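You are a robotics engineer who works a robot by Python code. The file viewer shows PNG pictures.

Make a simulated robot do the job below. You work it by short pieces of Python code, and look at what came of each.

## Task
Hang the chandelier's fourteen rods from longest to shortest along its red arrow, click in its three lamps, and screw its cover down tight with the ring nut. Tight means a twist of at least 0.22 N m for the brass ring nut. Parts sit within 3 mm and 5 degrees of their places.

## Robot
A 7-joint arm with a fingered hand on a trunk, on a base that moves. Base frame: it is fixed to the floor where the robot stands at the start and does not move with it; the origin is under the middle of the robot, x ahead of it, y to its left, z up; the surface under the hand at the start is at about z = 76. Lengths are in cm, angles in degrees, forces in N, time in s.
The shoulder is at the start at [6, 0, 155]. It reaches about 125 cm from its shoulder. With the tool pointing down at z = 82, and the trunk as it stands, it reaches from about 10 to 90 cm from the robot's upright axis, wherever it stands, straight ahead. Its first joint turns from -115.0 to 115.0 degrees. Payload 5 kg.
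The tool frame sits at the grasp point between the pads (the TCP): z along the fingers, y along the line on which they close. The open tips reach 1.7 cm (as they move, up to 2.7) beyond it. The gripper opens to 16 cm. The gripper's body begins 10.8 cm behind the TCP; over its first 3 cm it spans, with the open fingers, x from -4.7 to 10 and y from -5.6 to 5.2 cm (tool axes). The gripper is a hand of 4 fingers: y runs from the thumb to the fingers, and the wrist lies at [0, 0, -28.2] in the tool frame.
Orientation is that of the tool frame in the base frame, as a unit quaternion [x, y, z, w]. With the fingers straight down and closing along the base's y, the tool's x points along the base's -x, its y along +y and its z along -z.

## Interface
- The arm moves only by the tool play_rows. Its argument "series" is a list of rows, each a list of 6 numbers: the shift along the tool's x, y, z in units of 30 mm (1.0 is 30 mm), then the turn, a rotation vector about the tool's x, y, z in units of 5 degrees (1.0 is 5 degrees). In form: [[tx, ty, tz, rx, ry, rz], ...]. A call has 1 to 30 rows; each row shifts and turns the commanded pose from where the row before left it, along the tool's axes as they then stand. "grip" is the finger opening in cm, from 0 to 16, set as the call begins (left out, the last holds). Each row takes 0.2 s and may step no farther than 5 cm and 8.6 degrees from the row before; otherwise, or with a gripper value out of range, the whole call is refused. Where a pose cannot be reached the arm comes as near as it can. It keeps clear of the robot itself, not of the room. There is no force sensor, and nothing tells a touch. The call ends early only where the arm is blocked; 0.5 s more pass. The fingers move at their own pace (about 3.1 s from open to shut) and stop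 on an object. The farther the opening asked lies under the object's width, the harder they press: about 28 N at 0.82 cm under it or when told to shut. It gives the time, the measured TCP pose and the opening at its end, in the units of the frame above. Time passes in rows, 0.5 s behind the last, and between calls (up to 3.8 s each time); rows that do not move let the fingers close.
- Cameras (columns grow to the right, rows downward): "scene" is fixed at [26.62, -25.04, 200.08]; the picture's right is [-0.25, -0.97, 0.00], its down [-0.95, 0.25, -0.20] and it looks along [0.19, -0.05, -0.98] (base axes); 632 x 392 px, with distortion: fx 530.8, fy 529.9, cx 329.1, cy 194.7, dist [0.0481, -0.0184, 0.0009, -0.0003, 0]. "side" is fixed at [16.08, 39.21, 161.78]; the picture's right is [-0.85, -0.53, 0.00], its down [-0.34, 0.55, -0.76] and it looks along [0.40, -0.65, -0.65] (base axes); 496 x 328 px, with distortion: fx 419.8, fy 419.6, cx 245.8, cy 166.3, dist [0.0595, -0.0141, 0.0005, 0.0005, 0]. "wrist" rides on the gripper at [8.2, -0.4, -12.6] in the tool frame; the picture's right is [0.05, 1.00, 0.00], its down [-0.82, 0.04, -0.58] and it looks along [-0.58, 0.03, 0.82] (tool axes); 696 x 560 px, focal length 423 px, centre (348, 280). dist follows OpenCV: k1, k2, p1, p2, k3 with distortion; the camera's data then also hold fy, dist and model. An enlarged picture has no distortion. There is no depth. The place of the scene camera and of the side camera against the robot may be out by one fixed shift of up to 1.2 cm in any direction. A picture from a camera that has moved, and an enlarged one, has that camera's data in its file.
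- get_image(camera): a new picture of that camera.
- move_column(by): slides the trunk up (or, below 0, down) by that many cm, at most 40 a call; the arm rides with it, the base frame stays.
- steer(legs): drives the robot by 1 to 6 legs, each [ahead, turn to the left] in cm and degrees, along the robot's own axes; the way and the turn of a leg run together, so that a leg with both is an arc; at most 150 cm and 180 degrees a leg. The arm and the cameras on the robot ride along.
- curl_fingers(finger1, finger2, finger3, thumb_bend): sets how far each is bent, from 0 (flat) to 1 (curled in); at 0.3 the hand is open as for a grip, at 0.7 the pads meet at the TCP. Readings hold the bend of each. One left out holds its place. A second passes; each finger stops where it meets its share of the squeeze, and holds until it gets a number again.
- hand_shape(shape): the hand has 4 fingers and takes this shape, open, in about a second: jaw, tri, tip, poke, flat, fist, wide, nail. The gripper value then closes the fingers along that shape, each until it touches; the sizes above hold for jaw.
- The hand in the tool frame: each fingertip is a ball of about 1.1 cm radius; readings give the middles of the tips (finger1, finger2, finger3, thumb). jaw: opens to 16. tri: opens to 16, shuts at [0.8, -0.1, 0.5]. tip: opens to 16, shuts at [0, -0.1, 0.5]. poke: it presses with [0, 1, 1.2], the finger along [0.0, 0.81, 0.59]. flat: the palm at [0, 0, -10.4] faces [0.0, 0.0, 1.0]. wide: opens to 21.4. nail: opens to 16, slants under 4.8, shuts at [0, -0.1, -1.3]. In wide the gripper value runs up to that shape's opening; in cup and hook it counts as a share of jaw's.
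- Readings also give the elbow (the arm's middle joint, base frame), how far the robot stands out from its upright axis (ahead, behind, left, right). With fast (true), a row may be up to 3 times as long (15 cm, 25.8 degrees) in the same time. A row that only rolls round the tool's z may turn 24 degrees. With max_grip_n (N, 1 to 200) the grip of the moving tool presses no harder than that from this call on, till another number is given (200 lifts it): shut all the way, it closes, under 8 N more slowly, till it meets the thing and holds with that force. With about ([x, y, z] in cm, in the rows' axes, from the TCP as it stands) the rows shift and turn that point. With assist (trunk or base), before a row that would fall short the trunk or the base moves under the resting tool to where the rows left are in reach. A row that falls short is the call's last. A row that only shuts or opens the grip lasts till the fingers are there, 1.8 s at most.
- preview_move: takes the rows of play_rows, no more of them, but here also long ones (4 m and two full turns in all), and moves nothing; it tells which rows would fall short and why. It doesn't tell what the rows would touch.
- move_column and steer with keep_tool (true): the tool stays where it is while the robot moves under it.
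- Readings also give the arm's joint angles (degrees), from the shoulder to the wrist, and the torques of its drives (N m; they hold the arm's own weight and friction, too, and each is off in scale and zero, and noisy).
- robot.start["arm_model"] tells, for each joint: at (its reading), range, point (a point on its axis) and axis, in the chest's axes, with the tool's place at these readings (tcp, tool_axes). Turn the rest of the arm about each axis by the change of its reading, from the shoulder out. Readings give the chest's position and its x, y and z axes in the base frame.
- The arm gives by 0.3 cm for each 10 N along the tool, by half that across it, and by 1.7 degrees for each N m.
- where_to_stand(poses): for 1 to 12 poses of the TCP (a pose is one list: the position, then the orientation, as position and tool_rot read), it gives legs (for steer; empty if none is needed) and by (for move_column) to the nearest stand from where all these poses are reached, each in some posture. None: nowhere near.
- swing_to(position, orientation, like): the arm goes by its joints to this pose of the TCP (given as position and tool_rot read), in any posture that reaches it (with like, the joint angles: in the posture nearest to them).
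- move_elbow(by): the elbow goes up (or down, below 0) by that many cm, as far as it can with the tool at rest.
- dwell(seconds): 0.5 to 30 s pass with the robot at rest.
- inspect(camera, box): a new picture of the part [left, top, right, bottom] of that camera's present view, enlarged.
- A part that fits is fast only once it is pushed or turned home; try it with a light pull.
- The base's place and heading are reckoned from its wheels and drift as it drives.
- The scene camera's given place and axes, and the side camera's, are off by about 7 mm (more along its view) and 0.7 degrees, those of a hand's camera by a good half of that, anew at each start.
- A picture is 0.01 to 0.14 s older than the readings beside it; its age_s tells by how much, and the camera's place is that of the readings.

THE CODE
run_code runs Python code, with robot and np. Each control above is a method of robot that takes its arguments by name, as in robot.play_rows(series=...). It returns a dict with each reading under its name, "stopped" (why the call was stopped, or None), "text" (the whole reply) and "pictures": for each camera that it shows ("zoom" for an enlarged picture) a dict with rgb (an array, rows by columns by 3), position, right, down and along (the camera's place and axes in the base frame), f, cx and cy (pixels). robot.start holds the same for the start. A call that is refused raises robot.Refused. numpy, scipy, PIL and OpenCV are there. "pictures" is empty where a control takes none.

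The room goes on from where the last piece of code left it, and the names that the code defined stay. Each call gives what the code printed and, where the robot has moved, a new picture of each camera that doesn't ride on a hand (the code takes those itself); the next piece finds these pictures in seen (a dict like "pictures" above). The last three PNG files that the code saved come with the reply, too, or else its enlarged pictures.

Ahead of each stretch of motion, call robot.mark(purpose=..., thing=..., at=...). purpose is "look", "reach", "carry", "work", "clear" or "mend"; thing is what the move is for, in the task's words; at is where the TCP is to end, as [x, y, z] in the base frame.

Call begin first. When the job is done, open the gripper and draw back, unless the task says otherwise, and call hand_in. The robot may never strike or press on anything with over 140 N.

Request:
begin()

```text
The code runs in /workdir/runs/start0.
time_s: 0.0
position: [34.95, -64.97, 115.54]
tool_rot: [-0.001, 1.0, 0.0, 0.001]
grip_width: 15.95
shape: jaw
bend: [0.3, 0.3, 0.3, 0.3]
fingertips: [[2.97, 9.03, 0.74], [0.06, 8.95, 0.69], [-2.94, 8.99, 0.68], [0.04, -9.29, 0.41]]
joint angles: [84.8, 58.2, 27.0, 93.6, -38.8, 37.9, -127.3]
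joint torques: [0.32, -53.08, 11.65, -8.77, 0.82, 0.06, -0.28]
elbow: [11.89, -44.26, 178.14]
trunk travel left (down, up): [-90.5, 8.5]
robot x, y, heading: [0.41, -0.55, 0.4]
stands out: [42.0, 31.0, 35.0, 75.8]
chest position: [-0.12, -0.13, 155.03]
chest axes: [[1.0, 0.0, 0.0], [0.0, 1.0, 0.0002], [0.0, -0.0002, 1.0]]
at 0 s; pictures: scene, side
```

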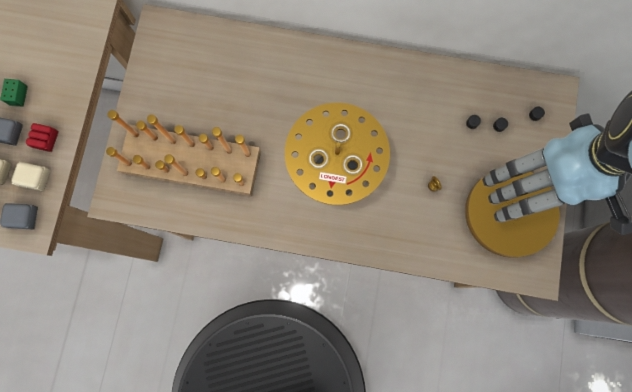

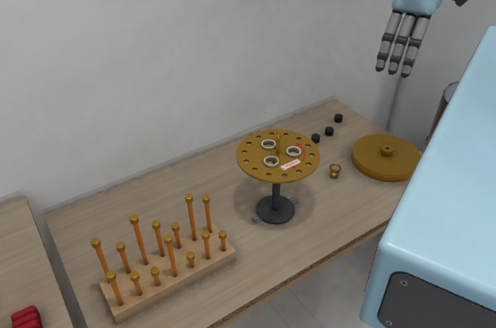

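```python
import numpy as np, cv2, json
from PIL import Image
print(robot.start.keys())
print(robot.start['arm_model'])
for k,v in robot.start['pictures'].items():
    print(k,{a:b for a,b in v.items() if a!='rgb'})
def save(p,name):
    Image.fromarray(np.array(p['rgb']).astype(np.uint8)).save(name)
Z={}
def insp(cam,box,name):
    r=robot.inspect(camera=cam,box=box)
    p=r['pictures']['zoom']; save(p,name+'.png'); Z[name]=p
    print(name,p['rgb'].shape,{a:b for a,b in p.items() if a!='rgb'})
    return p
insp('scene',[280,95,400,215],'s_ch')
insp('scene',[100,100,270,205],'s_rack')
insp('scene',[410,90,570,260],'s_parts')
```

```text
dict_keys(['stopped', 'text', 'time_s', 'position', 'tool_rot', 'grip_width', 'shape', 'bend', 'fingertips', 'joint angles', 'joint torques', 'elbow', 'trunk travel left (down, up)', 'robot x, y, heading', 'stands out', 'chest position', 'chest axes', 'pictures', 'arm_model'])
{'at': [84.76, 58.21, 26.97, 93.58, -38.83, 37.9, -127.33], 'range': [[-112.0, 112.0], [-18.0, 155.0], [-147.0, 147.0], [2.0, 147.0], [-164.0, 164.0], [-115.0, 115.0], [-172.0, 172.0]], 'point': [[6.0, 0.03, -9.99], [6.0, 0.04, 0.01], [7.16, -12.64, 7.9], [12.0, -44.05, 23.05], [19.68, -53.31, 13.48], [34.99, -64.99, -11.24], [34.99, -64.99, -18.24]], 'axis': [[0.0, -0.0002, -1.0], [0.9958, 0.0913, 0.0], [0.0776, -0.8463, 0.527], [0.8657, 0.3194, 0.3854], [0.4887, -0.3726, -0.7889], [0.6064, 0.7951, 0.0001], [0.0003, -0.0002, -1.0]], 'slides': [False, False, False, False, False, False, False], 'tcp': [35.0, -64.99, -39.41], 'tool_axes': [[-1.0, 0.0, -0.0003], [0.0, 1.0, -0.0002], [0.0003, -0.0002, -1.0]]}
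scene {'position': array([ 26.62, -25.04, 200.08]), 'right': array([-0.2534, -0.9674,  0.    ]), 'down': array([-0.9486,  0.2485, -0.1962]), 'along': array([ 0.1898, -0.0497, -0.9806]), 'f': 530.8, 'cx': 329.1, 'cy': 194.7, 'fy': 529.9, 'dist': array([ 0.0481, -0.0184,  0.0009, -0.0003,  0.    ]), 'model': 'radial', 'age_s': 0.115}
wrist {'position': array([ 26.87, -65.49, 128.13]), 'right': array([-0.0525,  0.9987,  0.0011]), 'down': array([0.815 , 0.0422, 0.578 ]), 'along': array([ 0.5772,  0.0312, -0.816 ]), 'f': 422.8, 'cx': 348.0, 'cy': 280.0, 'age_s': 0.023}
side {'position': array([ 16.08,  39.21, 161.78]), 'right': array([-0.8472, -0.5313,  0.    ]), 'down': array([-0.344 ,  0.5486, -0.762 ]), 'along': array([ 0.4049, -0.6456, -0.6475]), 'f': 419.8, 'cx': 245.8, 'cy': 166.3, 'fy': 419.6, 'dist': array([ 0.0595, -0.0141,  0.0005,  0.0005,  0.    ]), 'model': 'radial', 'age_s': 0.088}
s_ch (389, 632, 3) {'position': array([ 26.62, -25.04, 200.08]), 'right': array([-0.2534, -0.9674,  0.    ]), 'down': array([-0.9486,  0.2485, -0.1962]), 'along': array([ 0.1898, -0.0497, -0.9806]), 'f': 1721.6, 'cx': 280.6, 'cy': 323.3, 'age_s': 0.115}
s_rack (389, 632, 3) {'position': array([ 26.62, -25.04, 200.08]), 'right': array([-0.2534, -0.9674,  0.    ]), 'down': array([-0.9486,  0.2485, -0.1962]), 'along': array([ 0.1898, -0.0497, -0.9806]), 'f': 1968.8, 'cx': 846.4, 'cy': 351.2, 'age_s': 0.115}
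s_parts (389, 632, 3) {'position': array([ 26.62, -25.04, 200.08]), 'right': array([-0.2534, -0.9674,  0.    ]), 'down': array([-0.9486,  0.2485, -0.1962]), 'along': array([ 0.1898, -0.0497, -0.9806]), 'f': 1216.2, 'cx': -50.2, 'cy': 239.7, 'age_s': 0.115}
at 0 s; pictures: s_ch.png, s_rack.png, s_parts.png
```

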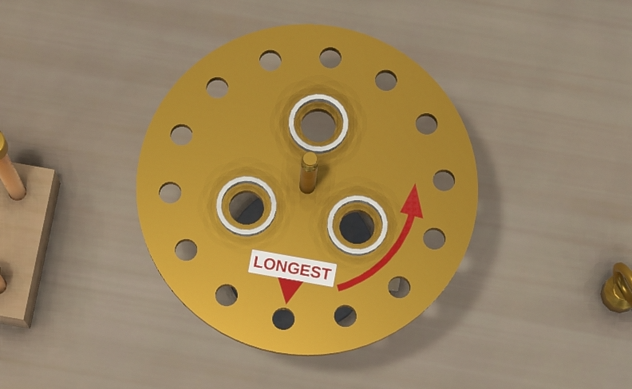

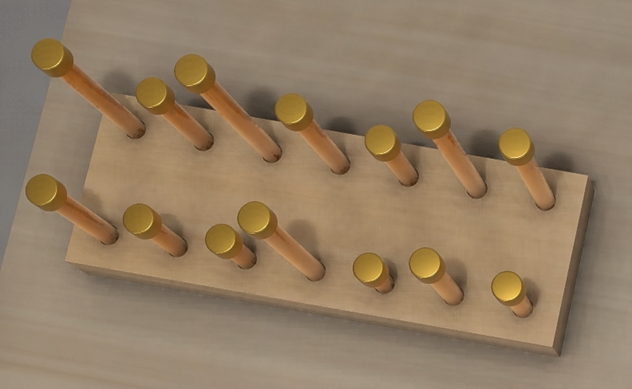

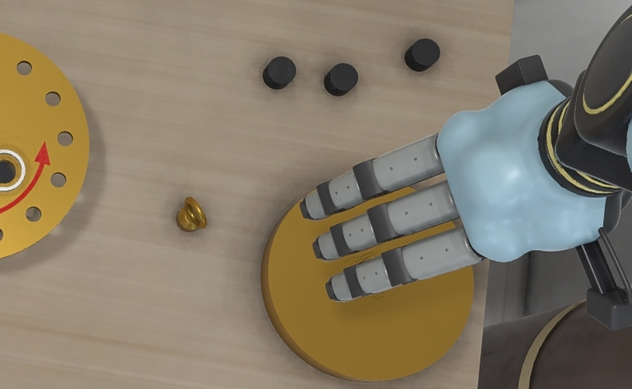

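```python
insp('side',[225,120,335,230],'d_ch')
insp('side',[80,185,250,325],'d_rack')
insp('side',[300,100,430,190],'d_parts')
```

```text
d_ch (324, 496, 3) {'position': array([ 16.08,  39.21, 161.78]), 'right': array([-0.8472, -0.5313,  0.    ]), 'down': array([-0.344 ,  0.5486, -0.762 ]), 'along': array([ 0.4049, -0.6456, -0.6475]), 'f': 1239.0, 'cx': 147.3, 'cy': 136.5, 'age_s': 0.088}
d_rack (324, 496, 3) {'position': array([ 16.08,  39.21, 161.78]), 'right': array([-0.8472, -0.5313,  0.    ]), 'down': array([-0.344 ,  0.5486, -0.762 ]), 'along': array([ 0.4049, -0.6456, -0.6475]), 'f': 980.4, 'cx': 435.0, 'cy': -43.3, 'age_s': 0.088}
d_parts (324, 496, 3) {'position': array([ 16.08,  39.21, 161.78]), 'right': array([-0.8472, -0.5313,  0.    ]), 'down': array([-0.344 ,  0.5486, -0.762 ]), 'along': array([ 0.4049, -0.6456, -0.6475]), 'f': 1514.4, 'cx': -178.1, 'cy': 238.7, 'age_s': 0.088}
at 0 s; pictures: d_ch.png, d_rack.png, d_parts.png
```

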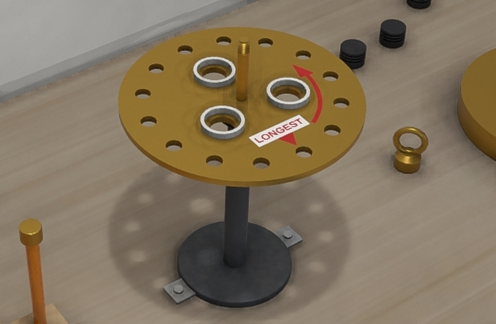

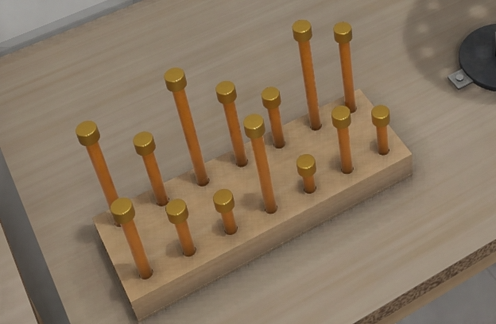

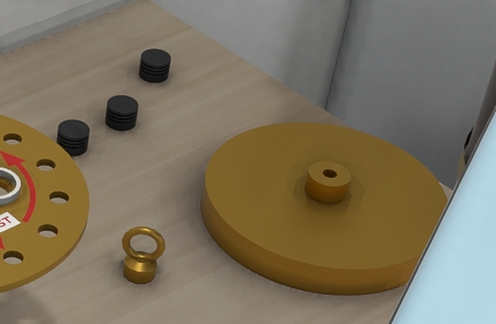

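```python
r=robot.get_image(camera='wrist'); p=r['pictures']['wrist']; save(p,'w0.png'); Z['w0']=p
print({a:b for a,b in p.items() if a!='rgb'})
insp('side',[305,105,350,150],'d_lamps')
insp('side',[320,155,350,185],'d_nut')
```

```text
{'position': array([ 26.87, -65.49, 128.13]), 'right': array([-0.0525,  0.9987,  0.0011]), 'down': array([0.815 , 0.0422, 0.578 ]), 'along': array([ 0.5772,  0.0312, -0.816 ]), 'f': 422.8, 'cx': 348.0, 'cy': 280.0, 'age_s': 0.023}
d_lamps (324, 496, 3) {'position': array([ 16.08,  39.21, 161.78]), 'right': array([-0.8472, -0.5313,  0.    ]), 'down': array([-0.344 ,  0.5486, -0.762 ]), 'along': array([ 0.4049, -0.6456, -0.6475]), 'f': 3031.6, 'cx': -340.0, 'cy': 441.5, 'age_s': 0.088}
d_nut (324, 496, 3) {'position': array([ 16.08,  39.21, 161.78]), 'right': array([-0.8472, -0.5313,  0.    ]), 'down': array([-0.344 ,  0.5486, -0.762 ]), 'along': array([ 0.4049, -0.6456, -0.6475]), 'f': 4543.2, 'cx': -714.5, 'cy': 122.1, 'age_s': 0.088}
at 0 s; pictures: w0.png, d_lamps.png, d_nut.png
```

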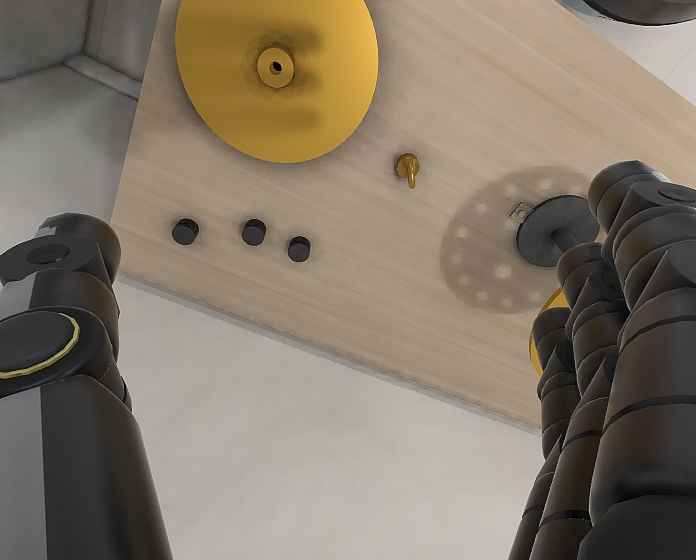

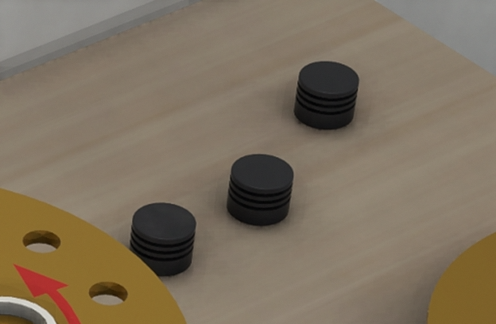

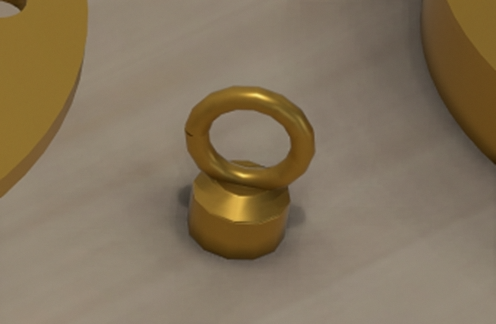

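```python
insp('scene',[285,95,395,160],'s_ch1')
insp('scene',[285,145,395,210],'s_ch2')
insp('scene',[455,90,555,150],'s_lamps')
```

```text
s_ch1 (389, 632, 3) {'position': array([ 26.62, -25.04, 200.08]), 'right': array([-0.2534, -0.9674,  0.    ]), 'down': array([-0.9486,  0.2485, -0.1962]), 'along': array([ 0.1898, -0.0497, -0.9806]), 'f': 3051.6, 'cx': 253.2, 'cy': 581.1, 'age_s': 0.115}
s_ch2 (389, 632, 3) {'position': array([ 26.62, -25.04, 200.08]), 'right': array([-0.2534, -0.9674,  0.    ]), 'down': array([-0.9486,  0.2485, -0.1962]), 'along': array([ 0.1898, -0.0497, -0.9806]), 'f': 3051.6, 'cx': 253.2, 'cy': 293.6, 'age_s': 0.115}
s_lamps (389, 632, 3) {'position': array([ 26.62, -25.04, 200.08]), 'right': array([-0.2534, -0.9674,  0.    ]), 'down': array([-0.9486,  0.2485, -0.1962]), 'along': array([ 0.1898, -0.0497, -0.9806]), 'f': 3397.7, 'cx': -802.9, 'cy': 671.6, 'age_s': 0.115}
at 0 s; pictures: s_ch1.png, s_ch2.png, s_lamps.png
```

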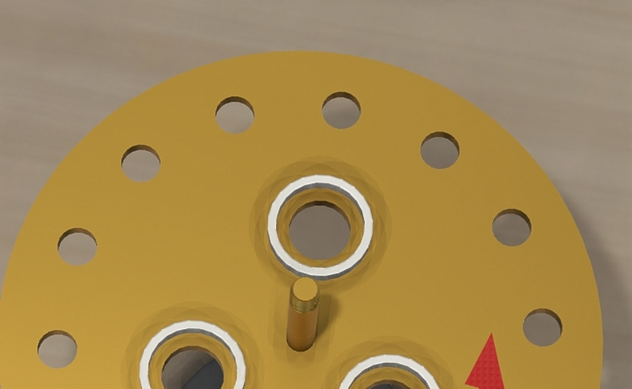

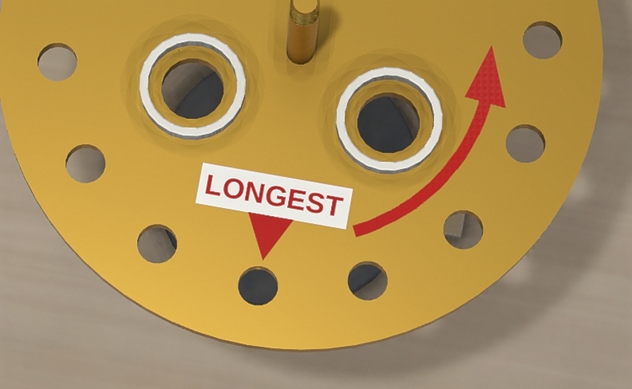

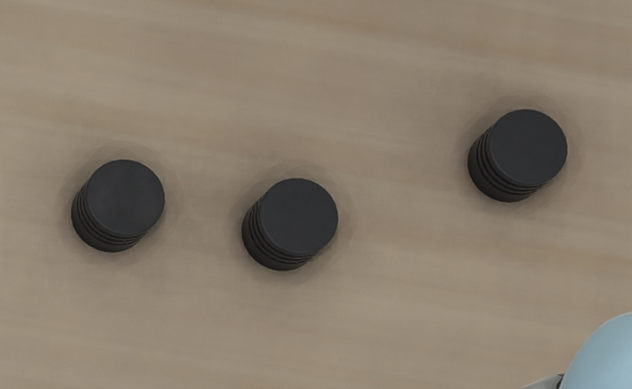

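```python
insp('side',[235,125,321,185],'d_ch1')
insp('wrist',[160,190,330,290],'w_lamps')
insp('wrist',[215,10,335,110],'w_cover')
```

```text
d_ch1 (324, 496, 3) {'position': array([ 16.08,  39.21, 161.78]), 'right': array([-0.8472, -0.5313,  0.    ]), 'down': array([-0.344 ,  0.5486, -0.762 ]), 'along': array([ 0.4049, -0.6456, -0.6475]), 'f': 2268.6, 'cx': 74.3, 'cy': 223.3, 'age_s': 0.088}
w_lamps (560, 696, 3) {'position': array([ 26.87, -65.49, 128.13]), 'right': array([-0.0525,  0.9987,  0.0011]), 'down': array([0.815 , 0.0422, 0.578 ]), 'along': array([ 0.5772,  0.0312, -0.816 ]), 'f': 1731.1, 'cx': 769.7, 'cy': 443.8, 'age_s': 0.023}
w_cover (560, 696, 3) {'position': array([ 26.87, -65.49, 128.13]), 'right': array([-0.0525,  0.9987,  0.0011]), 'down': array([0.815 , 0.0422, 0.578 ]), 'along': array([ 0.5772,  0.0312, -0.816 ]), 'f': 2367.9, 'cx': 756.8, 'cy': 1512.0, 'age_s': 0.023}
at 0 s; pictures: d_ch1.png, w_lamps.png, w_cover.png
```

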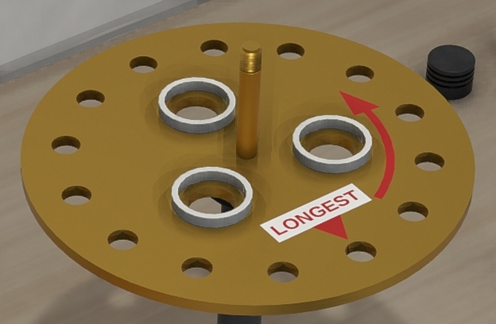

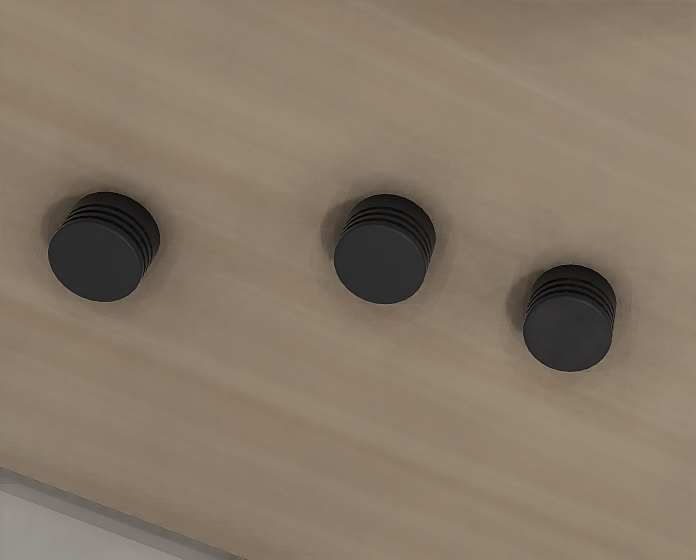

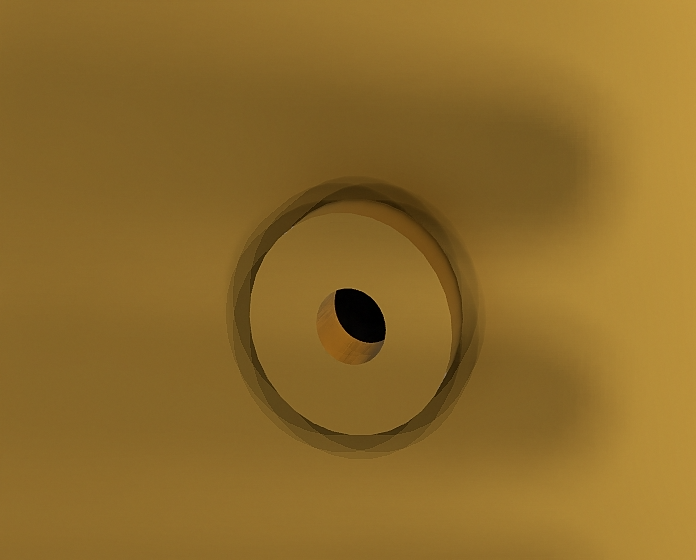

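```python
from scipy.optimize import least_squares
from scipy.spatial.transform import Rotation as Rot
np.set_printoptions(precision=2,suppress=True,linewidth=150)
def ray(p,u,v):
    x=(u-p['cx'])/p['f']; y=(v-p['cy'])/p.get('fy',p['f'])
    if 'dist' in p:
        xy=cv2.undistortPoints(np.array([[[x,y]]],float),np.eye(3),np.array(p['dist'],float))[0,0]; x,y=xy
    d=p['right']*x+p['down']*y+p['along']
    return np.array(p['position'],float),d/np.linalg.norm(d)
def proj(p,X):
    X=np.asarray(X,float)-p['position']
    x=X@p['right']/(X@p['along']); y=X@p['down']/(X@p['along'])
    if 'dist' in p:
        k1,k2,p1,p2,k3=p['dist']; r2=x*x+y*y; s=1+k1*r2+k2*r2*r2+k3*r2**3
        x,y=x*s+2*p1*x*y+p2*(r2+2*x*x), y*s+p1*(r2+2*y*y)+2*p2*x*y
    return np.stack([p['cx']+p['f']*x,p['cy']+p.get('fy',p['f'])*y],-1)
def tri(obs):
    A=np.zeros((3,3));b=np.zeros(3);R=[]
    for p,u,v in obs:
        o,d=ray(p,u,v);M=np.eye(3)-np.outer(d,d);A+=M;b+=M@o;R.append((o,M))
    X=np.linalg.solve(A,b)
    return X,[round(float(np.linalg.norm(M@(X-o))),2) for o,M in R]
def onz(p,u,v,z):
    o,d=ray(p,u,v);return o+d*(z-o[2])/d[2]
hs=[(283,319),(345,316),(399,287),(434,239),(443,180),(426,124),(386,80),(330,58),(270,60),(217,87),(181,134),(170,192),(186,250),(227,295)]
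hd=[(360,251),(413,211),(430,161),(409,112),(360,74),(290,51),(214,47),(143,64),(90,98),(66,144),(76,195),(123,239),(197,267),(283,271)]
H=[]
for a,b in zip(hs,hd):
    X,e=tri([(Z['s_ch'],*a),(Z['d_ch1'],*b)]);H.append(X);print(X,e)
H=np.array(H);c=H.mean(0);print(c,np.linalg.norm(H-c,axis=1))
rs=[(48,54),(152,93),(191,70),(291,109),(380,140),(429,116),(515,144),(42,190),(138,219),(221,240),(254,217),(368,269),(425,263),(507,287)]
rd=[(87,129),(144,139),(175,75),(226,88),(271,94),(302,27),(343,29),(122,206),(177,206),(223,196),(254,122),(306,161),(341,113),(380,112)]
bs=[(135,130),(204,142),(272,154),(340,166),(408,178),(477,190),(545,202),(109,236),(177,248),(246,260),(315,272),(384,285),(453,297),(522,309)]
T=[]
for i,(a,b) in enumerate(zip(rs,rd)):
    X,e=tri([(Z['s_rack'],*a),(Z['d_rack'],*b)]);T.append(X);print(i,X,e)
T=np.array(T);print(np.argsort(-T[:,2]),np.sort(T[:,2]))
for a,b,w in [((125,197),(164,220),(567,333)),((299,216),(262,171),(380,263)),((528,147),(328,78),(95,261))]:
    print(tri([(Z['s_lamps'],*a),(Z['d_lamps'],*b),(Z['w_lamps'],*w)]),tri([(Z['s_lamps'],*a),(Z['d_lamps'],*b)]))
print('post top',tri([(Z['s_ch1'],305,290),(Z['d_ch1'],251,46)]))
print('cover hole',tri([(Z['w_cover'],351,326),(Z['d_parts'],329,173)]))
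```

```text
[ 46.05 -30.67  96.71] [0.81, 0.81]
[ 45.27 -34.39  96.7 ] [0.81, 0.81]
[ 46.18 -38.08  96.66] [0.82, 0.82]
[ 48.6  -40.98  96.61] [0.79, 0.79]
[ 52.05 -42.59  96.51] [0.87, 0.87]
[ 55.85 -42.56  96.44] [0.87, 0.87]
[ 59.24 -40.93  96.42] [0.92, 0.92]
[ 61.53 -37.91  96.39] [0.94, 0.94]
[ 62.32 -34.22  96.4 ] [0.98, 0.98]
[ 61.39 -30.55  96.46] [1.01, 1.01]
[ 58.97 -27.6   96.5 ] [0.99, 0.99]
[ 55.5 -26.   96.6] [0.96, 0.96]
[ 51.69 -26.03  96.66] [0.9, 0.9]
[ 48.34 -27.75  96.69] [0.85, 0.85]
[ 53.78 -34.3   96.55] [8.55 8.52 8.49 8.45 8.46 8.52 8.58 8.54 8.54 8.48 8.48 8.48 8.53 8.52]
0 [73.7   8.19 94.09] [1.46, 1.46]
1 [71.8   4.19 89.76] [1.43, 1.43]
2 [70.08  0.25 95.86] [1.34, 1.34]
3 [68.21 -3.72 91.45] [1.33, 1.33]
4 [66.39 -7.68 87.9 ] [1.33, 1.33]
5 [ 64.65 -11.67  94.84] [1.2, 1.2]
6 [ 62.79 -15.66  92.18] [1.18, 1.18]
7 [67.24 11.09 90.85] [1.4, 1.4]
8 [65.33  7.1  87.52] [1.4, 1.4]
9 [63.55  3.16 85.66] [1.3, 1.3]
10 [61.87 -0.79 93.34] [1.25, 1.25]
11 [59.9  -4.73 84.74] [1.24, 1.24]
12 [58.21 -8.72 88.94] [1.19, 1.19]
13 [ 56.39 -12.67  86.28] [1.13, 1.13]
[ 2  5  0 10  6  3  7  1 12  4  8 13  9 11] [84.74 85.66 86.28 87.52 87.9  88.94 89.76 90.85 91.45 92.18 93.34 94.09 94.84 95.86]
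(array([ 58.12, -70.38,  77.83]), [1.14, 1.04, 0.33]) (array([ 57.85, -69.67,  78.53]), [1.04, 1.04])
(array([ 55.77, -76.5 ,  77.81]), [1.13, 0.97, 0.35]) (array([ 55.53, -75.74,  78.51]), [1.0, 1.0])
(array([ 56.22, -85.85,  77.72]), [1.14, 0.93, 0.43]) (array([ 55.98, -84.97,  78.42]), [0.98, 0.98])
post top (array([ 53.8 , -34.35, 102.54]), [0.8, 0.8])
cover hole (array([ 34.24, -72.38,  80.89]), [0.23, 0.23])
at 0 s; pictures: none, as the robot has not moved
```

```python
insp('scene',[100,108,200,182],'s_r1')
insp('scene',[165,120,265,198],'s_r2')
insp('side',[85,208,185,322],'d_r1')
insp('side',[150,188,245,290],'d_r2')
def mont(names,out):
    ims=[np.array(Z[n]['rgb']).astype(np.uint8) for n in names]
    h=max(i.shape[0] for i in ims)
    ims=[np.pad(i,((0,h-i.shape[0]),(0,0),(0,0))) for i in ims]
    Image.fromarray(np.hstack(ims)).save(out)
import os
for n in ['s_r1','s_r2','d_r1','d_r2']: os.remove(n+'.png')
mont(['s_r1','s_r2'],'m1.png');mont(['d_r1','d_r2'],'m2.png')
```

```text
s_r1 (389, 632, 3) {'position': array([ 26.62, -25.04, 200.08]), 'right': array([-0.25, -0.97,  0.  ]), 'down': array([-0.95,  0.25, -0.2 ]), 'along': array([ 0.19, -0.05, -0.98]), 'f': 2798.4, 'cx': 1253.8, 'cy': 456.2, 'age_s': 0.115}
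s_r2 (389, 632, 3) {'position': array([ 26.62, -25.04, 200.08]), 'right': array([-0.25, -0.97,  0.  ]), 'down': array([-0.95,  0.25, -0.2 ]), 'along': array([ 0.19, -0.05, -0.98]), 'f': 2647.9, 'cx': 882.9, 'cy': 372.9, 'age_s': 0.115}
d_r1 (324, 496, 3) {'position': array([ 16.08,  39.21, 161.78]), 'right': array([-0.85, -0.53,  0.  ]), 'down': array([-0.34,  0.55, -0.76]), 'along': array([ 0.4 , -0.65, -0.65]), 'f': 1205.2, 'cx': 563.4, 'cy': -118.8, 'age_s': 0.088}
d_r2 (324, 496, 3) {'position': array([ 16.08,  39.21, 161.78]), 'right': array([-0.85, -0.53,  0.  ]), 'down': array([-0.34,  0.55, -0.76]), 'along': array([ 0.4 , -0.65, -0.65]), 'f': 1341.2, 'cx': 401.8, 'cy': -69.1, 'age_s': 0.088}
at 0 s; pictures: m1.png, m2.png
```

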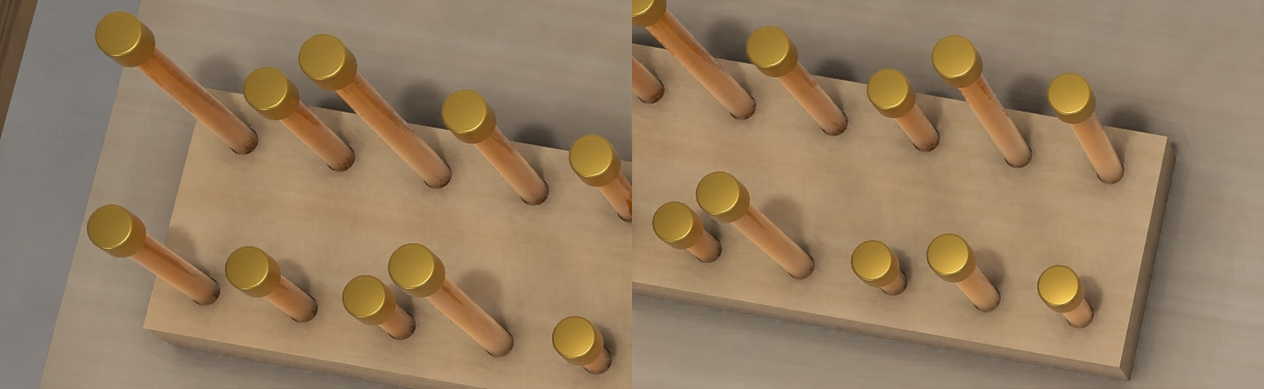

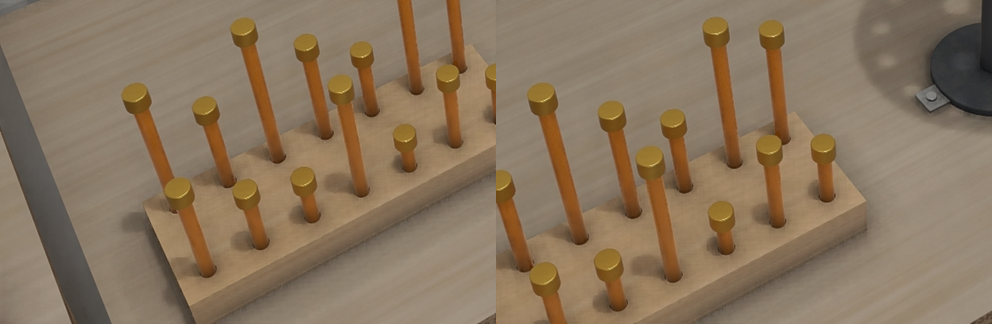

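```python
from scipy import ndimage as ndi
S0=robot.start['pictures']['scene']; D0=robot.start['pictures']['side']; W0=robot.start['pictures']['wrist']
def zoomat(cam,u,v,mag=6):
    Wd,Hd={'scene':(632,392),'side':(496,328),'wrist':(696,560)}[cam]
    w=Wd/mag/2;h=Hd/mag/2
    u=min(max(u,w),Wd-w);v=min(max(v,h),Hd-h)
    return robot.inspect(camera=cam,box=[int(round(u-w)),int(round(v-h)),int(round(u+w)),int(round(v+h))])['pictures']['zoom']
def conv(p,u,v,q):
    o,d=ray(p,u,v);return proj(q,o+d*100)
def goldmask(im):
    im=cv2.GaussianBlur(im.astype(np.float32),(0,0),0.8)
    R,G,B=im[...,0],im[...,1],im[...,2]
    hue=60*(G-B)/np.maximum(R-B,1); sat=(R-B)/np.maximum(R,1)
    return hue,sat
crops=[];headobs={}
for i in range(14):
    for cam,full,z0,pt in (('scene',S0,Z['s_rack'],rs[i]),('side',D0,Z['d_rack'],rd[i])):
        uv=conv(z0,*pt,full); p=zoomat(cam,*uv); q=conv(z0,*pt,p)
        im=np.array(p['rgb']).astype(np.uint8)
        hue,sat=goldmask(im)
        m=(hue>36.5)&(sat>0.3)
        m=ndi.binary_opening(m,iterations=2); m=ndi.binary_closing(m,iterations=2); m=ndi.binary_fill_holes(m)
        lab,n=ndi.label(m); l=lab[int(q[1]),int(q[0])]; m=lab==l
        cy_,cx_=ndi.center_of_mass(m)
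        headobs[(i,cam)]=(p,cx_,cy_,m.sum())
        cs,_=cv2.findContours(m.astype(np.uint8),cv2.RETR_EXTERNAL,cv2.CHAIN_APPROX_NONE)
        v=im.copy();cv2.drawContours(v,cs,-1,(0,0,255),1)
        v=np.pad(v,((60,60),(60,60),(0,0)));crops.append(v[int(cy_)+10:int(cy_)+110,int(cx_)+10:int(cx_)+110])
Image.fromarray(np.vstack([np.hstack(crops[0::2]),np.hstack(crops[1::2])])).save('m1.png')
```

```text
at 0 s; pictures: m1.png
```

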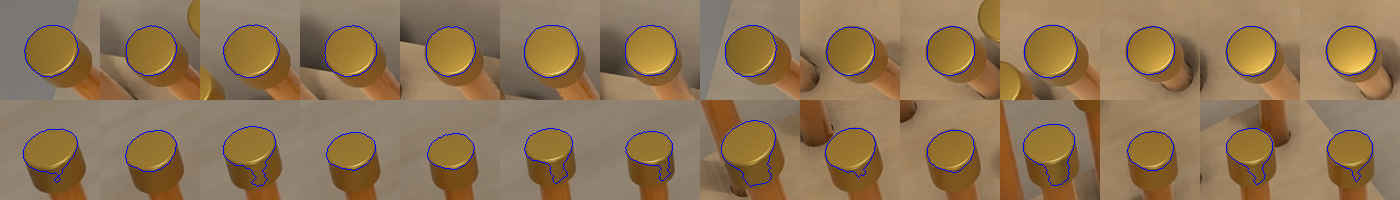

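```python
def labimg(p,sig=0.8):
    im=np.array(p['rgb']).astype(np.uint8)
    L=cv2.cvtColor(im.astype(np.float32)/255,cv2.COLOR_RGB2LAB)
    return cv2.GaussianBlur(L,(0,0),sig)
def samp(L,P):
    return np.stack([ndi.map_coordinates(L[...,k],[P[...,1],P[...,0]],order=1,mode='nearest') for k in range(3)],-1)
def basis(a):
    a=np.asarray(a,float);a=a/np.linalg.norm(a)
    e1=np.cross([0,1,0],a);e1/=np.linalg.norm(e1);return e1,np.cross(a,e1),a
def circ(C,r,a0=0,a1=2*np.pi,n=48,ax=(0,0,1)):
    e1,e2,_=basis(ax);t=np.linspace(a0,a1,n,endpoint=False)+(a1-a0)/n/2
    P=np.asarray(C)+r*(np.outer(np.cos(t),e1)+np.outer(np.sin(t),e2));Tn=np.outer(-np.sin(t),e1)+np.outer(np.cos(t),e2)
    return P,Tn
def cylsil(p,C,r,h,ax=(0,0,1),n=24,ns=6,parts='tbs'):
    e1,e2,a=basis(ax);C=np.asarray(C);v=p['position']-C;ph=np.arctan2(v@e2,v@e1);d=np.hypot(v@e1,v@e2);al=np.arccos(min(r/d,1))
    out=[]
    if 't' in parts: out.append(circ(C,r,ph+al,ph+2*np.pi-al,n,ax))
    if 'n' in parts: out.append(circ(C,r,ph-al,ph+al,n,ax))
    if 'b' in parts: out.append(circ(C-a*h,r,ph-al,ph+al,n,ax))
    if 's' in parts:
        for s in (-1,1):
            b=C+r*(np.cos(ph+s*al)*e1+np.sin(ph+s*al)*e2)
            out.append((b-np.outer((np.arange(ns)+.5)/ns*h,a),np.tile(a,(ns,1))))
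    return np.vstack([o[0] for o in out]),np.vstack([o[1] for o in out])
def findedges(p,L,P,Tn,win,wt=(1,1.5,1.5),thr=0.8):
    uv=proj(p,P);t=proj(p,P+Tn*0.01)-uv;t/=np.linalg.norm(t,axis=1,keepdims=True);nn=np.stack([t[:,1],-t[:,0]],1)
    s=np.arange(-win,win+.01,0.25);Q=uv[:,None]+s[None,:,None]*nn[:,None]
    V=(samp(L,Q+t[:,None])+samp(L,Q)+samp(L,Q-t[:,None]))/3*np.array(wt)
    g=np.linalg.norm(np.gradient(V,0.25,axis=1),axis=2)
    k=(g*np.exp(-0.5*(s/(win*0.9))**2)).argmax(1);gm=g[np.arange(len(k)),k]
    E=uv+s[k][:,None]*nn
    ok=(gm>thr)&(E[:,0]>2)&(E[:,1]>2)&(E[:,0]<L.shape[1]-3)&(E[:,1]<L.shape[0]-3)
    return E,nn,ok
def fitedges(ps,fun,x0,wins=(6,4,2.5),prior=None,fs=0.6,**kw):
    # ps: list of pictures; fun(x,p)->(P,T)
    if isinstance(ps,dict): ps=[ps]
    Ls=[labimg(p) for p in ps];x=np.array(x0,float)
    for w in wins:
        Es=[findedges(p,L,*fun(x,p),w,**kw) for p,L in zip(ps,Ls)]
        def res(x):
            r=[((proj(p,fun(x,p)[0])-E)*nn).sum(1)[ok] for p,(E,nn,ok) in zip(ps,Es)]
            if prior is not None: r.append((x-np.array(x0))/np.array(prior))
            return np.concatenate(r)
        s=least_squares(res,x,loss='cauchy',f_scale=max(fs,w/4));x=s.x
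    return x,float(np.median(np.abs(s.fun))),float(np.mean(np.abs(s.fun)<1))
def draw(p,Ps,col=(0,255,0),im=None,scale=1):
    if im is None:
        im=np.array(p['rgb']).astype(np.uint8).copy()
        if scale!=1: im=cv2.resize(im,None,fx=scale,fy=scale,interpolation=cv2.INTER_CUBIC)
    for u,v in proj(p,np.atleast_2d(Ps)):
        u=int(round((u+.5)*scale-.5));v=int(round((v+.5)*scale-.5))
        if 0<=u<im.shape[1] and 0<=v<im.shape[0]: im[v,u]=col
    return im
def crop(im,u,v,h=50):
    im=np.pad(im,((h,h),(h,h),(0,0)));u=int(np.clip(u,0,im.shape[1]-2*h));v=int(np.clip(v,0,im.shape[0]-2*h));return im[v:v+2*h,u:u+2*h]
crops=[];HO={}
for i in range(14):
    for cam,z0,pt in (('scene',Z['s_rack'],rs[i]),('side',Z['d_rack'],rd[i])):
        p=headobs[(i,cam)][0];C0=onz(z0,*pt,T[i,2])
        f=lambda x,p:cylsil(p,[x[0],x[1],C0[2]],x[2],x[3])
        x,m,fr=fitedges(p,f,[C0[0],C0[1],0.92,1.35],prior=[1,1,.1,.1])
        C=np.array([x[0],x[1],C0[2]]);HO[(i,cam)]=(p,*proj(p,C))
        print(i,cam,x,round(m,2),round(fr,2))
        crops.append(crop(draw(p,f(x,p)[0],(0,0,255)),*proj(p,C-[0,0,.6])))
Image.fromarray(np.vstack([np.hstack(crops[0::2]),np.hstack(crops[1::2])])).save('m1.png')
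```

```text
0 scene [75.23  8.98  0.93  1.36] 0.02 1.0
0 side [72.08  7.98  0.91  1.3 ] 0.21 1.0
1 scene [73.32  4.91  0.93  1.35] 0.04 1.0
1 side [70.22  4.06  0.9   1.31] 0.02 1.0
2 scene [71.45  0.88  0.93  1.36] 0.01 1.0
2 side [68.59  0.15  0.9   1.31] 0.03 1.0
3 scene [69.58 -3.15  0.93  1.36] 0.01 1.0
3 side [66.79 -3.82  0.91  1.31] 0.03 1.0
4 scene [67.73 -7.17  0.93  1.35] 0.06 1.0
4 side [65.01 -7.81  0.91  1.3 ] 0.08 1.0
5 scene [ 65.89 -11.22   0.93   1.39] 0.03 1.0
5 side [ 63.41 -11.79   0.91   1.31] 0.07 1.0
6 scene [ 64.02 -15.24   0.92   1.38] 0.02 1.0
6 side [ 61.62 -15.79   0.9    1.33] 0.07 1.0
7 scene [68.67 11.81  0.93  1.34] 0.02 1.0
7 side [65.69 10.88  0.9   1.31] 0.22 1.0
8 scene [66.76  7.72  0.93  1.34] 0.03 1.0
8 side [63.77  7.03  0.9   1.29] 0.04 1.0
9 scene [64.93  3.73  0.93  1.34] 0.04 1.0
9 side [62.06  3.07  0.91  1.29] 0.02 1.0
10 scene [63.11 -0.26  0.93  1.36] 0.05 1.0
10 side [60.56 -0.93  0.91  1.31] 0.04 1.0
11 scene [61.24 -4.3   0.93  1.37] 0.08 1.0
11 side [58.57 -4.79  0.91  1.3 ] 0.02 1.0
12 scene [59.41 -8.29  0.92  1.4 ] 0.09 0.91
12 side [56.97 -8.83  0.91  1.31] 0.01 1.0
13 scene [ 57.62 -12.3    0.89   1.69] 0.28 0.95
13 side [ 55.18 -12.8    0.9    1.33] 0.03 1.0
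at 0 s; pictures: m1.png
```

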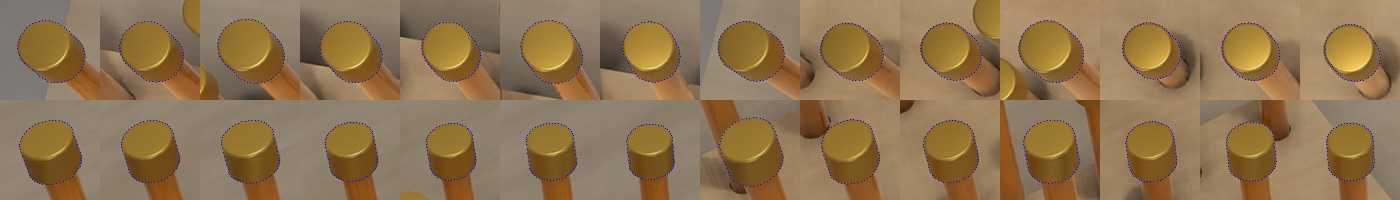

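```python
OBS=[] # (name, cam, picture, u, v)
for i in range(14):
    for cam in('scene','side'):
        OBS.append((f'rod{i}',cam,*HO[(i,cam)]))
# refit rod13 scene with fixed size
p=HO[(13,'scene')][0];C0=onz(*HO[(13,'scene')],T[13,2])
x,m,fr=fitedges(p,lambda x,p:cylsil(p,[x[0],x[1],C0[2]],.925,1.36,parts='ts'),C0[:2]);OBS[26]=('rod13','scene',p,*proj(p,[*x,C0[2]]))
crops=[]
for i in range(14):
    for cam,full,z0,pt in (('scene',S0,Z['s_ch'],hs[i]),('side',D0,Z['d_ch1'],hd[i])):
        p=zoomat(cam,*conv(z0,*pt,full));C0=onz(z0,*pt,96.55)
        f=lambda x,p:circ([x[0],x[1],96.55],x[2])
        x,m,fr=fitedges(p,f,[C0[0],C0[1],0.67],wins=(3,2,1.5),prior=[1,1,.05])
        C=np.array([x[0],x[1],96.55]);OBS.append((f'hole{i}',cam,p,*proj(p,C)))
        print(i,cam,x,round(m,2),round(fr,2))
        crops.append(crop(draw(p,f(x,p)[0],(0,0,255)),*proj(p,C),40))
Image.fromarray(np.vstack([np.hstack(crops[0::2]),np.hstack(crops[1::2])])).save('m1.png')
crops=[]
for i,pts in enumerate([((125,197),(164,220),(567,333)),((299,216),(262,171),(380,263)),((528,147),(328,78),(95,261))]):
    for cam,nm,pt in zip(('scene','side','wrist'),('s_lamps','d_lamps','w_lamps'),pts):
        p=Z[nm];C0=onz(p,*pt,78.4)
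        f=lambda x,p:cylsil(p,[x[0],x[1],78.4],x[2],x[3])
        x,m,fr=fitedges(p,f,[C0[0],C0[1],1.5,2.3],prior=[1,1,.2,.4]);print('lamp',i,cam,x,round(m,2),round(fr,2))
        C=np.array([x[0],x[1],78.4]);OBS.append((f'lamp{i}',cam,p,*proj(p,C)))
        crops.append(crop(draw(p,f(x,p)[0],(0,255,0)),*proj(p,C-[0,0,1.2]),70))
Image.fromarray(np.hstack(crops)).save('m2.png')
```

```text
0 scene [ 46.9  -30.51   0.68] 0.03 1.0
0 side [ 45.25 -30.88   0.67] 0.02 1.0
1 scene [ 46.11 -34.23   0.68] 0.0 1.0
1 side [ 44.5  -34.57   0.68] 0.01 1.0
2 scene [ 47.02 -37.92   0.69] 0.01 1.0
2 side [ 45.4  -38.19   0.67] 0.03 1.0
3 scene [ 49.44 -40.84   0.69] 0.02 1.0
3 side [ 47.79 -41.05   0.67] 0.03 1.0
4 scene [ 52.9  -42.44   0.69] 0.03 1.0
4 side [ 51.14 -42.55   0.67] 0.02 1.0
5 scene [ 56.71 -42.37   0.69] 0.03 1.0
5 side [ 54.84 -42.41   0.67] 0.01 1.0
6 scene [ 60.12 -40.68   0.69] 0.01 1.0
6 side [ 58.13 -40.68   0.67] 0.01 1.0
7 scene [ 62.47 -37.67   0.69] 0.01 1.0
7 side [ 60.36 -37.66   0.67] 0.04 1.0
8 scene [ 63.26 -33.94   0.69] 0.01 1.0
8 side [ 61.11 -34.     0.67] 0.02 1.0
9 scene [ 62.36 -30.25   0.69] 0.01 1.0
9 side [ 60.2  -30.38   0.67] 0.02 1.0
10 scene [ 59.93 -27.32   0.69] 0.02 1.0
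10 side [ 57.84 -27.53   0.67] 0.01 1.0
11 scene [ 56.45 -25.72   0.69] 0.01 1.0
11 side [ 54.48 -26.02   0.67] 0.01 1.0
12 scene [ 52.63 -25.79   0.69] 0.01 1.0
12 side [ 50.8  -26.15   0.67] 0.02 1.0
13 scene [ 49.23 -27.5    0.69] 0.03 1.0
13 side [ 47.5  -27.88   0.67] 0.03 1.0
lamp 0 scene [ 58.95 -69.53   1.49   2.11] 0.22 1.0
lamp 0 side [ 56.78 -69.78   1.46   2.12] 0.03 0.95
lamp 0 wrist [ 57.87 -70.64   1.49   2.12] 0.03 0.98
lamp 1 scene [ 56.6  -75.6    1.49   2.1 ] 0.23 1.0
lamp 1 side [ 54.52 -75.87   1.46   2.12] 0.04 1.0
lamp 1 wrist [ 55.5  -76.75   1.49   2.12] 0.08 0.97
lamp 2 scene [ 57.01 -84.83   1.48   2.12] 0.15 1.0
lamp 2 side [ 54.97 -85.09   1.46   2.14] 0.07 1.0
lamp 2 wrist [ 55.91 -86.06   1.49   2.14] 0.05 0.98
at 0 s; pictures: m1.png, m2.png
```

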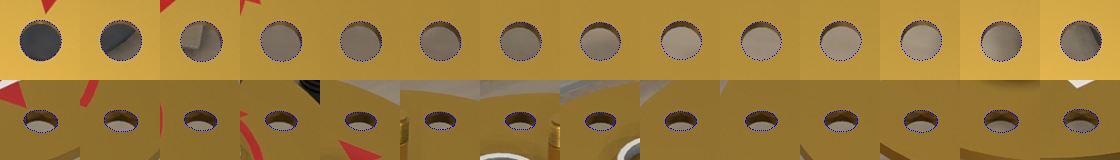

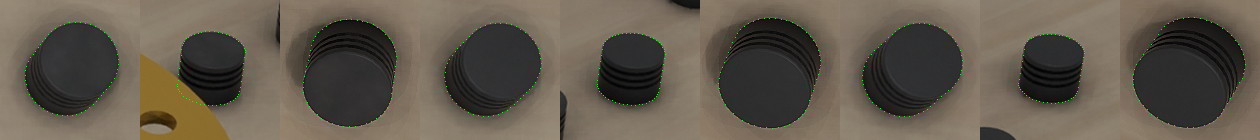

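```python
crops=[]
def addcyl(name,cam,p,C0,r,h,parts='tbs',wins=(6,4,2.5),prior=(1,1,.2,.4),add=True,cs=70):
    f=lambda x,p:cylsil(p,[x[0],x[1],C0[2]],x[2],x[3],parts=parts)
    x,m,fr=fitedges(p,f,[C0[0],C0[1],r,h],prior=prior,wins=wins);print(name,cam,x,round(m,2),round(fr,2))
    C=np.array([x[0],x[1],C0[2]])
    if add: OBS.append((name,cam,p,*proj(p,C)))
    crops.append(cv2.resize(crop(draw(p,f(x,p)[0],(0,255,0) if name[:4] in('lamp',) else (0,0,255)),*proj(p,C),cs),(200,200)))
    return x
addcyl('hub','wrist',Z['w_cover'],onz(Z['w_cover'],351,326,80.9),2.0,1.6,parts='tn',wins=(10,6,3),cs=150)
p=zoomat('side',*conv(Z['d_parts'],329,173,D0));addcyl('hub','side',p,onz(Z['d_parts'],329,173,80.9),2.0,1.6,parts='tbsn',wins=(6,4,2))
for cam,nm,pt,full in(('scene','s_ch1',(305,290),S0),('side','d_ch1',(251,46),D0)):
    p=zoomat(cam,*conv(Z[nm],*pt,full));addcyl('post',cam,p,onz(Z[nm],*pt,102.5),.43,.3,parts='tn',wins=(3,2),cs=40,add=False)
for i,(a,b) in enumerate([((246,206),(211,193)),((357,225),(332,138)),((318,123),(198,99))]):
    for cam,nm,pt,full in(('scene','s_ch',a,S0),('side','d_ch1',b,D0)):
        p=zoomat(cam,*conv(Z[nm],*pt,full));addcyl(f'sock{i}',cam,p,onz(Z[nm],*pt,97.2),1.85,.3,parts='tn',wins=(4,2.5,2))
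Image.fromarray(np.vstack([np.hstack(crops[:5]),np.hstack(crops[5:])])).save('m1.png')
```

```text
hub wrist [ 34.39 -72.25   1.94   1.6 ] 0.97 0.52
hub side [ 33.93 -72.28   1.78   1.78] 0.24 0.94
post scene [ 54.67 -34.16   0.4    0.3 ] 0.14 1.0
post side [ 52.99 -34.43   0.38   0.3 ] 0.17 0.96
sock0 scene [ 54.28 -30.08   1.86   0.3 ] 0.11 1.0
sock0 side [ 52.41 -30.26   1.81   0.3 ] 0.21 1.0
sock1 scene [ 51.35 -36.4    1.85   0.3 ] 0.03 1.0
sock1 side [ 49.61 -36.55   1.82   0.3 ] 0.2 1.0
sock2 scene [ 58.31 -35.77   1.86   0.3 ] 0.03 1.0
sock2 side [ 56.34 -35.8    1.82   0.3 ] 0.19 1.0
at 0 s; pictures: m1.png
```

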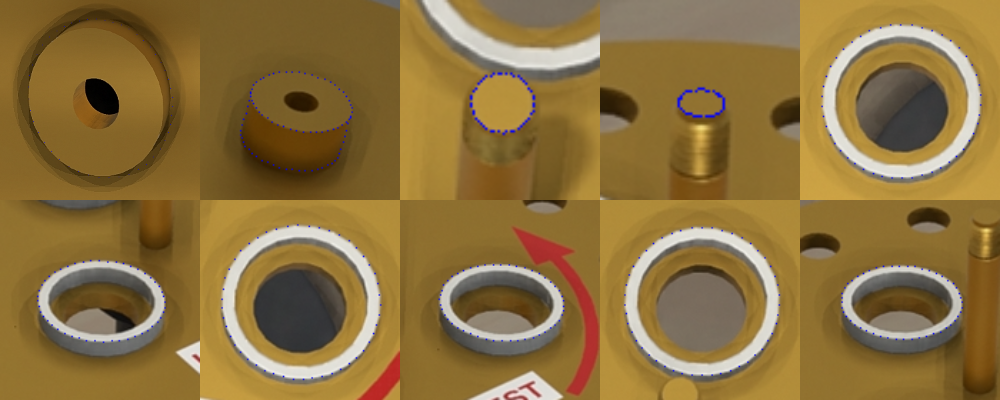

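```python
OBS=[o for o in OBS if not(o[0]=='hub' and o[1]=='wrist')]
crops=[]
addcyl('hub','wrist',Z['w_cover'],onz(Z['w_cover'],351,325,80.9),1.8,1.75,parts='tn',wins=(4,3,2),prior=(1,1,.03,.03),cs=150)
for cam,nm,pt,full in(('scene','s_ch1',(305,290),S0),('side','d_ch1',(251,46),D0)):
    p=zoomat(cam,*conv(Z[nm],*pt,full));addcyl('post',cam,p,onz(Z[nm],*pt,102.5),.4,.3,parts='tn',wins=(3,2),cs=40)
Image.fromarray(np.hstack(crops)).save('m1.png')
def corr(p,c):
    M=np.array([p['right'],p['down'],p['along']],float).T
    U,_,Vt=np.linalg.svd(M);M=U@Vt
    M2=M@Rot.from_rotvec(np.radians(c[3:6])).as_matrix()
    q=dict(p);q['position']=np.array(p['position'])+M@c[:3];q['right'],q['down'],q['along']=M2.T;return q
CAL={'scene':np.zeros(6),'side':np.zeros(6),'wrist':np.zeros(6)}
PTS={}
def solveBA(verbose=True):
    global PTS,PL
    names=sorted({o[0] for o in OBS if not o[0].startswith('hole')})
    poses=sorted({tuple(np.round(o[2]['position'],2)) for o in OBS if o[1]=='wrist'})
    x0=list(CAL['scene'])+list(CAL['side'])+list(CAL['wrist'])+[53.8,-34.3,96.5,8.5,155.]
    for n in names:
        if n in PTS: x0+=list(PTS[n])
        else:
            ob=[(corr(o[2],CAL[o[1]]),o[3],o[4]) for o in OBS if o[0]==n];x0+=list(tri(ob)[0])
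    np0=len(x0);x0+=[0]*6*len(poses)
    def unpack(x):
        C={'scene':x[0:6],'side':x[6:12],'wrist':x[12:18]};pl=x[18:23]
        P={n:x[23+3*i:26+3*i] for i,n in enumerate(names)}
        for k in range(14):
            a=np.radians(pl[4]+k*360/14);P[f'hole{k}']=np.array([pl[0]+pl[3]*np.cos(a),pl[1]+pl[3]*np.sin(a),pl[2]])
        return C,pl,P
    def res(x):
        C,pl,P=unpack(x);r=[]
        for n,cam,p,u,v in OBS:
            c=C[cam]
            if cam=='wrist':
                k=poses.index(tuple(np.round(p['position'],2)));c=c+x[np0+6*k:np0+6*k+6]
            q=corr(p,c);dist=np.linalg.norm(P[n]-q['position'])
            sig={'h':0.012,'r':0.015,'l':0.02}.get(n[0],0.03) if n!='hub' else .03
            r.append((proj(q,P[n])-[u,v])/p['f']*dist/sig)
        r+= [C['scene']/[.7,.7,1,.6,.6,.6],C['side']/[.7,.7,1,.6,.6,.6],C['wrist']/[.3,.3,.4,.35,.35,.35]]
        r.append(x[np0:]/np.tile([.04,.04,.04,.08,.08,.08],len(poses)))
        r.append(np.array([P['lamp0'][2]-P['lamp1'][2],P['lamp0'][2]-P['lamp2'][2]])/.01)
        r.append((P['post'][:2]-pl[:2])/.02)
        return np.concatenate(r)
    s=least_squares(res,np.array(x0,float),loss='soft_l1',f_scale=2.0,x_scale='jac');C,PL,PTS=unpack(s.x)
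    for k in C: CAL[k]=C[k].copy()
    cov=np.linalg.inv(s.jac.T@s.jac);sd=np.sqrt(np.diag(cov))
    if verbose:
        print('cost',s.cost,len(s.fun))
        for i,k in enumerate(C):print(k,C[k],'sd',sd[6*i:6*i+6])
        print('plate',PL,sd[18:23])
        for i,n in enumerate(names):print(n,PTS[n],sd[23+3*i:26+3*i])
        print('pose res',s.x[np0:].reshape(-1,6))
        rr=np.linalg.norm(s.fun[:2*len(OBS)].reshape(-1,2),axis=1)
        print([(OBS[k][0],OBS[k][1],round(rr[k],1)) for k in np.argsort(-rr)[:6]])
    return s
s=solveBA()
T=np.array([PTS[f'rod{i}'] for i in range(14)]);order=np.argsort(-T[:,2]);print(order,T[order,2],np.diff(T[order,2]))
```

```text
hub wrist [ 34.48 -72.37   1.81   1.75] 0.05 1.0
post scene [ 54.67 -34.16   0.4    0.3 ] 0.12 1.0
post side [ 52.99 -34.43   0.38   0.3 ] 0.17 0.96
cost 6.858203651351211 178
scene [-0.17 -0.5   0.41 -0.69  0.73  0.01] sd [0.37 0.37 0.64 0.08 0.08 0.25]
side [ 0.36 -0.55 -0.85  0.16 -0.38  0.77] sd [0.51 0.45 0.73 0.04 0.2  0.17]
wrist [ 0.04 -0.09  0.1   0.15  0.07 -0.01] sd [0.29 0.28 0.36 0.29 0.29 0.23]
plate [ 53.49 -34.99  96.77   8.48 155.16] [0.39 0.36 0.49 0.07 0.26]
hub [ 34.25 -72.22  81.26] [0.37 0.37 0.57]
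lamp0 [ 57.5  -70.51  78.51] [0.44 0.41 0.59]
lamp1 [ 55.16 -76.58  78.51] [0.45 0.43 0.59]
lamp2 [ 55.56 -85.82  78.51] [0.47 0.49 0.59]
post [ 53.49 -34.98 102.95] [0.39 0.36 0.46]
rod0 [73.72  7.5  94.17] [0.51 0.58 0.5 ]
rod1 [71.88  3.51 89.68] [0.5  0.55 0.53]
rod10 [61.86 -1.51 93.28] [0.44 0.51 0.51]
rod11 [60.02 -5.49 84.29] [0.43 0.48 0.56]
rod12 [58.17 -9.47 88.81] [0.42 0.46 0.53]
rod13 [ 56.33 -13.45  86.11] [0.41 0.44 0.55]
rod2 [70.03 -0.46 95.97] [0.48 0.53 0.49]
rod3 [68.18 -4.44 91.49] [0.47 0.5  0.52]
rod4 [66.34 -8.42 87.91] [0.46 0.48 0.54]
rod5 [ 64.5  -12.4   95.08] [0.44 0.45 0.5 ]
rod6 [ 62.65 -16.38  92.41] [0.43 0.43 0.51]
rod7 [67.38 10.43 90.58] [0.48 0.59 0.52]
rod8 [65.55  6.45 86.98] [0.47 0.56 0.54]
rod9 [63.7   2.47 85.18] [0.46 0.53 0.55]
sock0 [ 53.13 -31.01  97.36] [0.39 0.37 0.49]
sock1 [ 50.23 -37.28  97.37] [0.38 0.35 0.49]
sock2 [ 57.11 -36.66  97.37] [0.4  0.36 0.49]
pose res [[ 0.   -0.    0.    0.01  0.   -0.  ]]
[('hole6', 'scene', np.float64(0.8)), ('hole8', 'scene', np.float64(0.7)), ('rod12', 'side', np.float64(0.6)), ('hole11', 'scene', np.float64(0.6)), ('rod12', 'scene', np.float64(0.6)), ('hole13', 'scene', np.float64(0.5))]
[ 2  5  0 10  6  3  7  1 12  4  8 13  9 11] [95.97 95.08 94.17 93.28 92.41 91.49 90.58 89.68 88.81 87.91 86.98 86.11 85.18 84.29] [-0.89 -0.92 -0.89 -0.87 -0.91 -0.91 -0.9  -0.88 -0.9  -0.93 -0.87 -0.93 -0.89]
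at 0 s; pictures: m1.png
```

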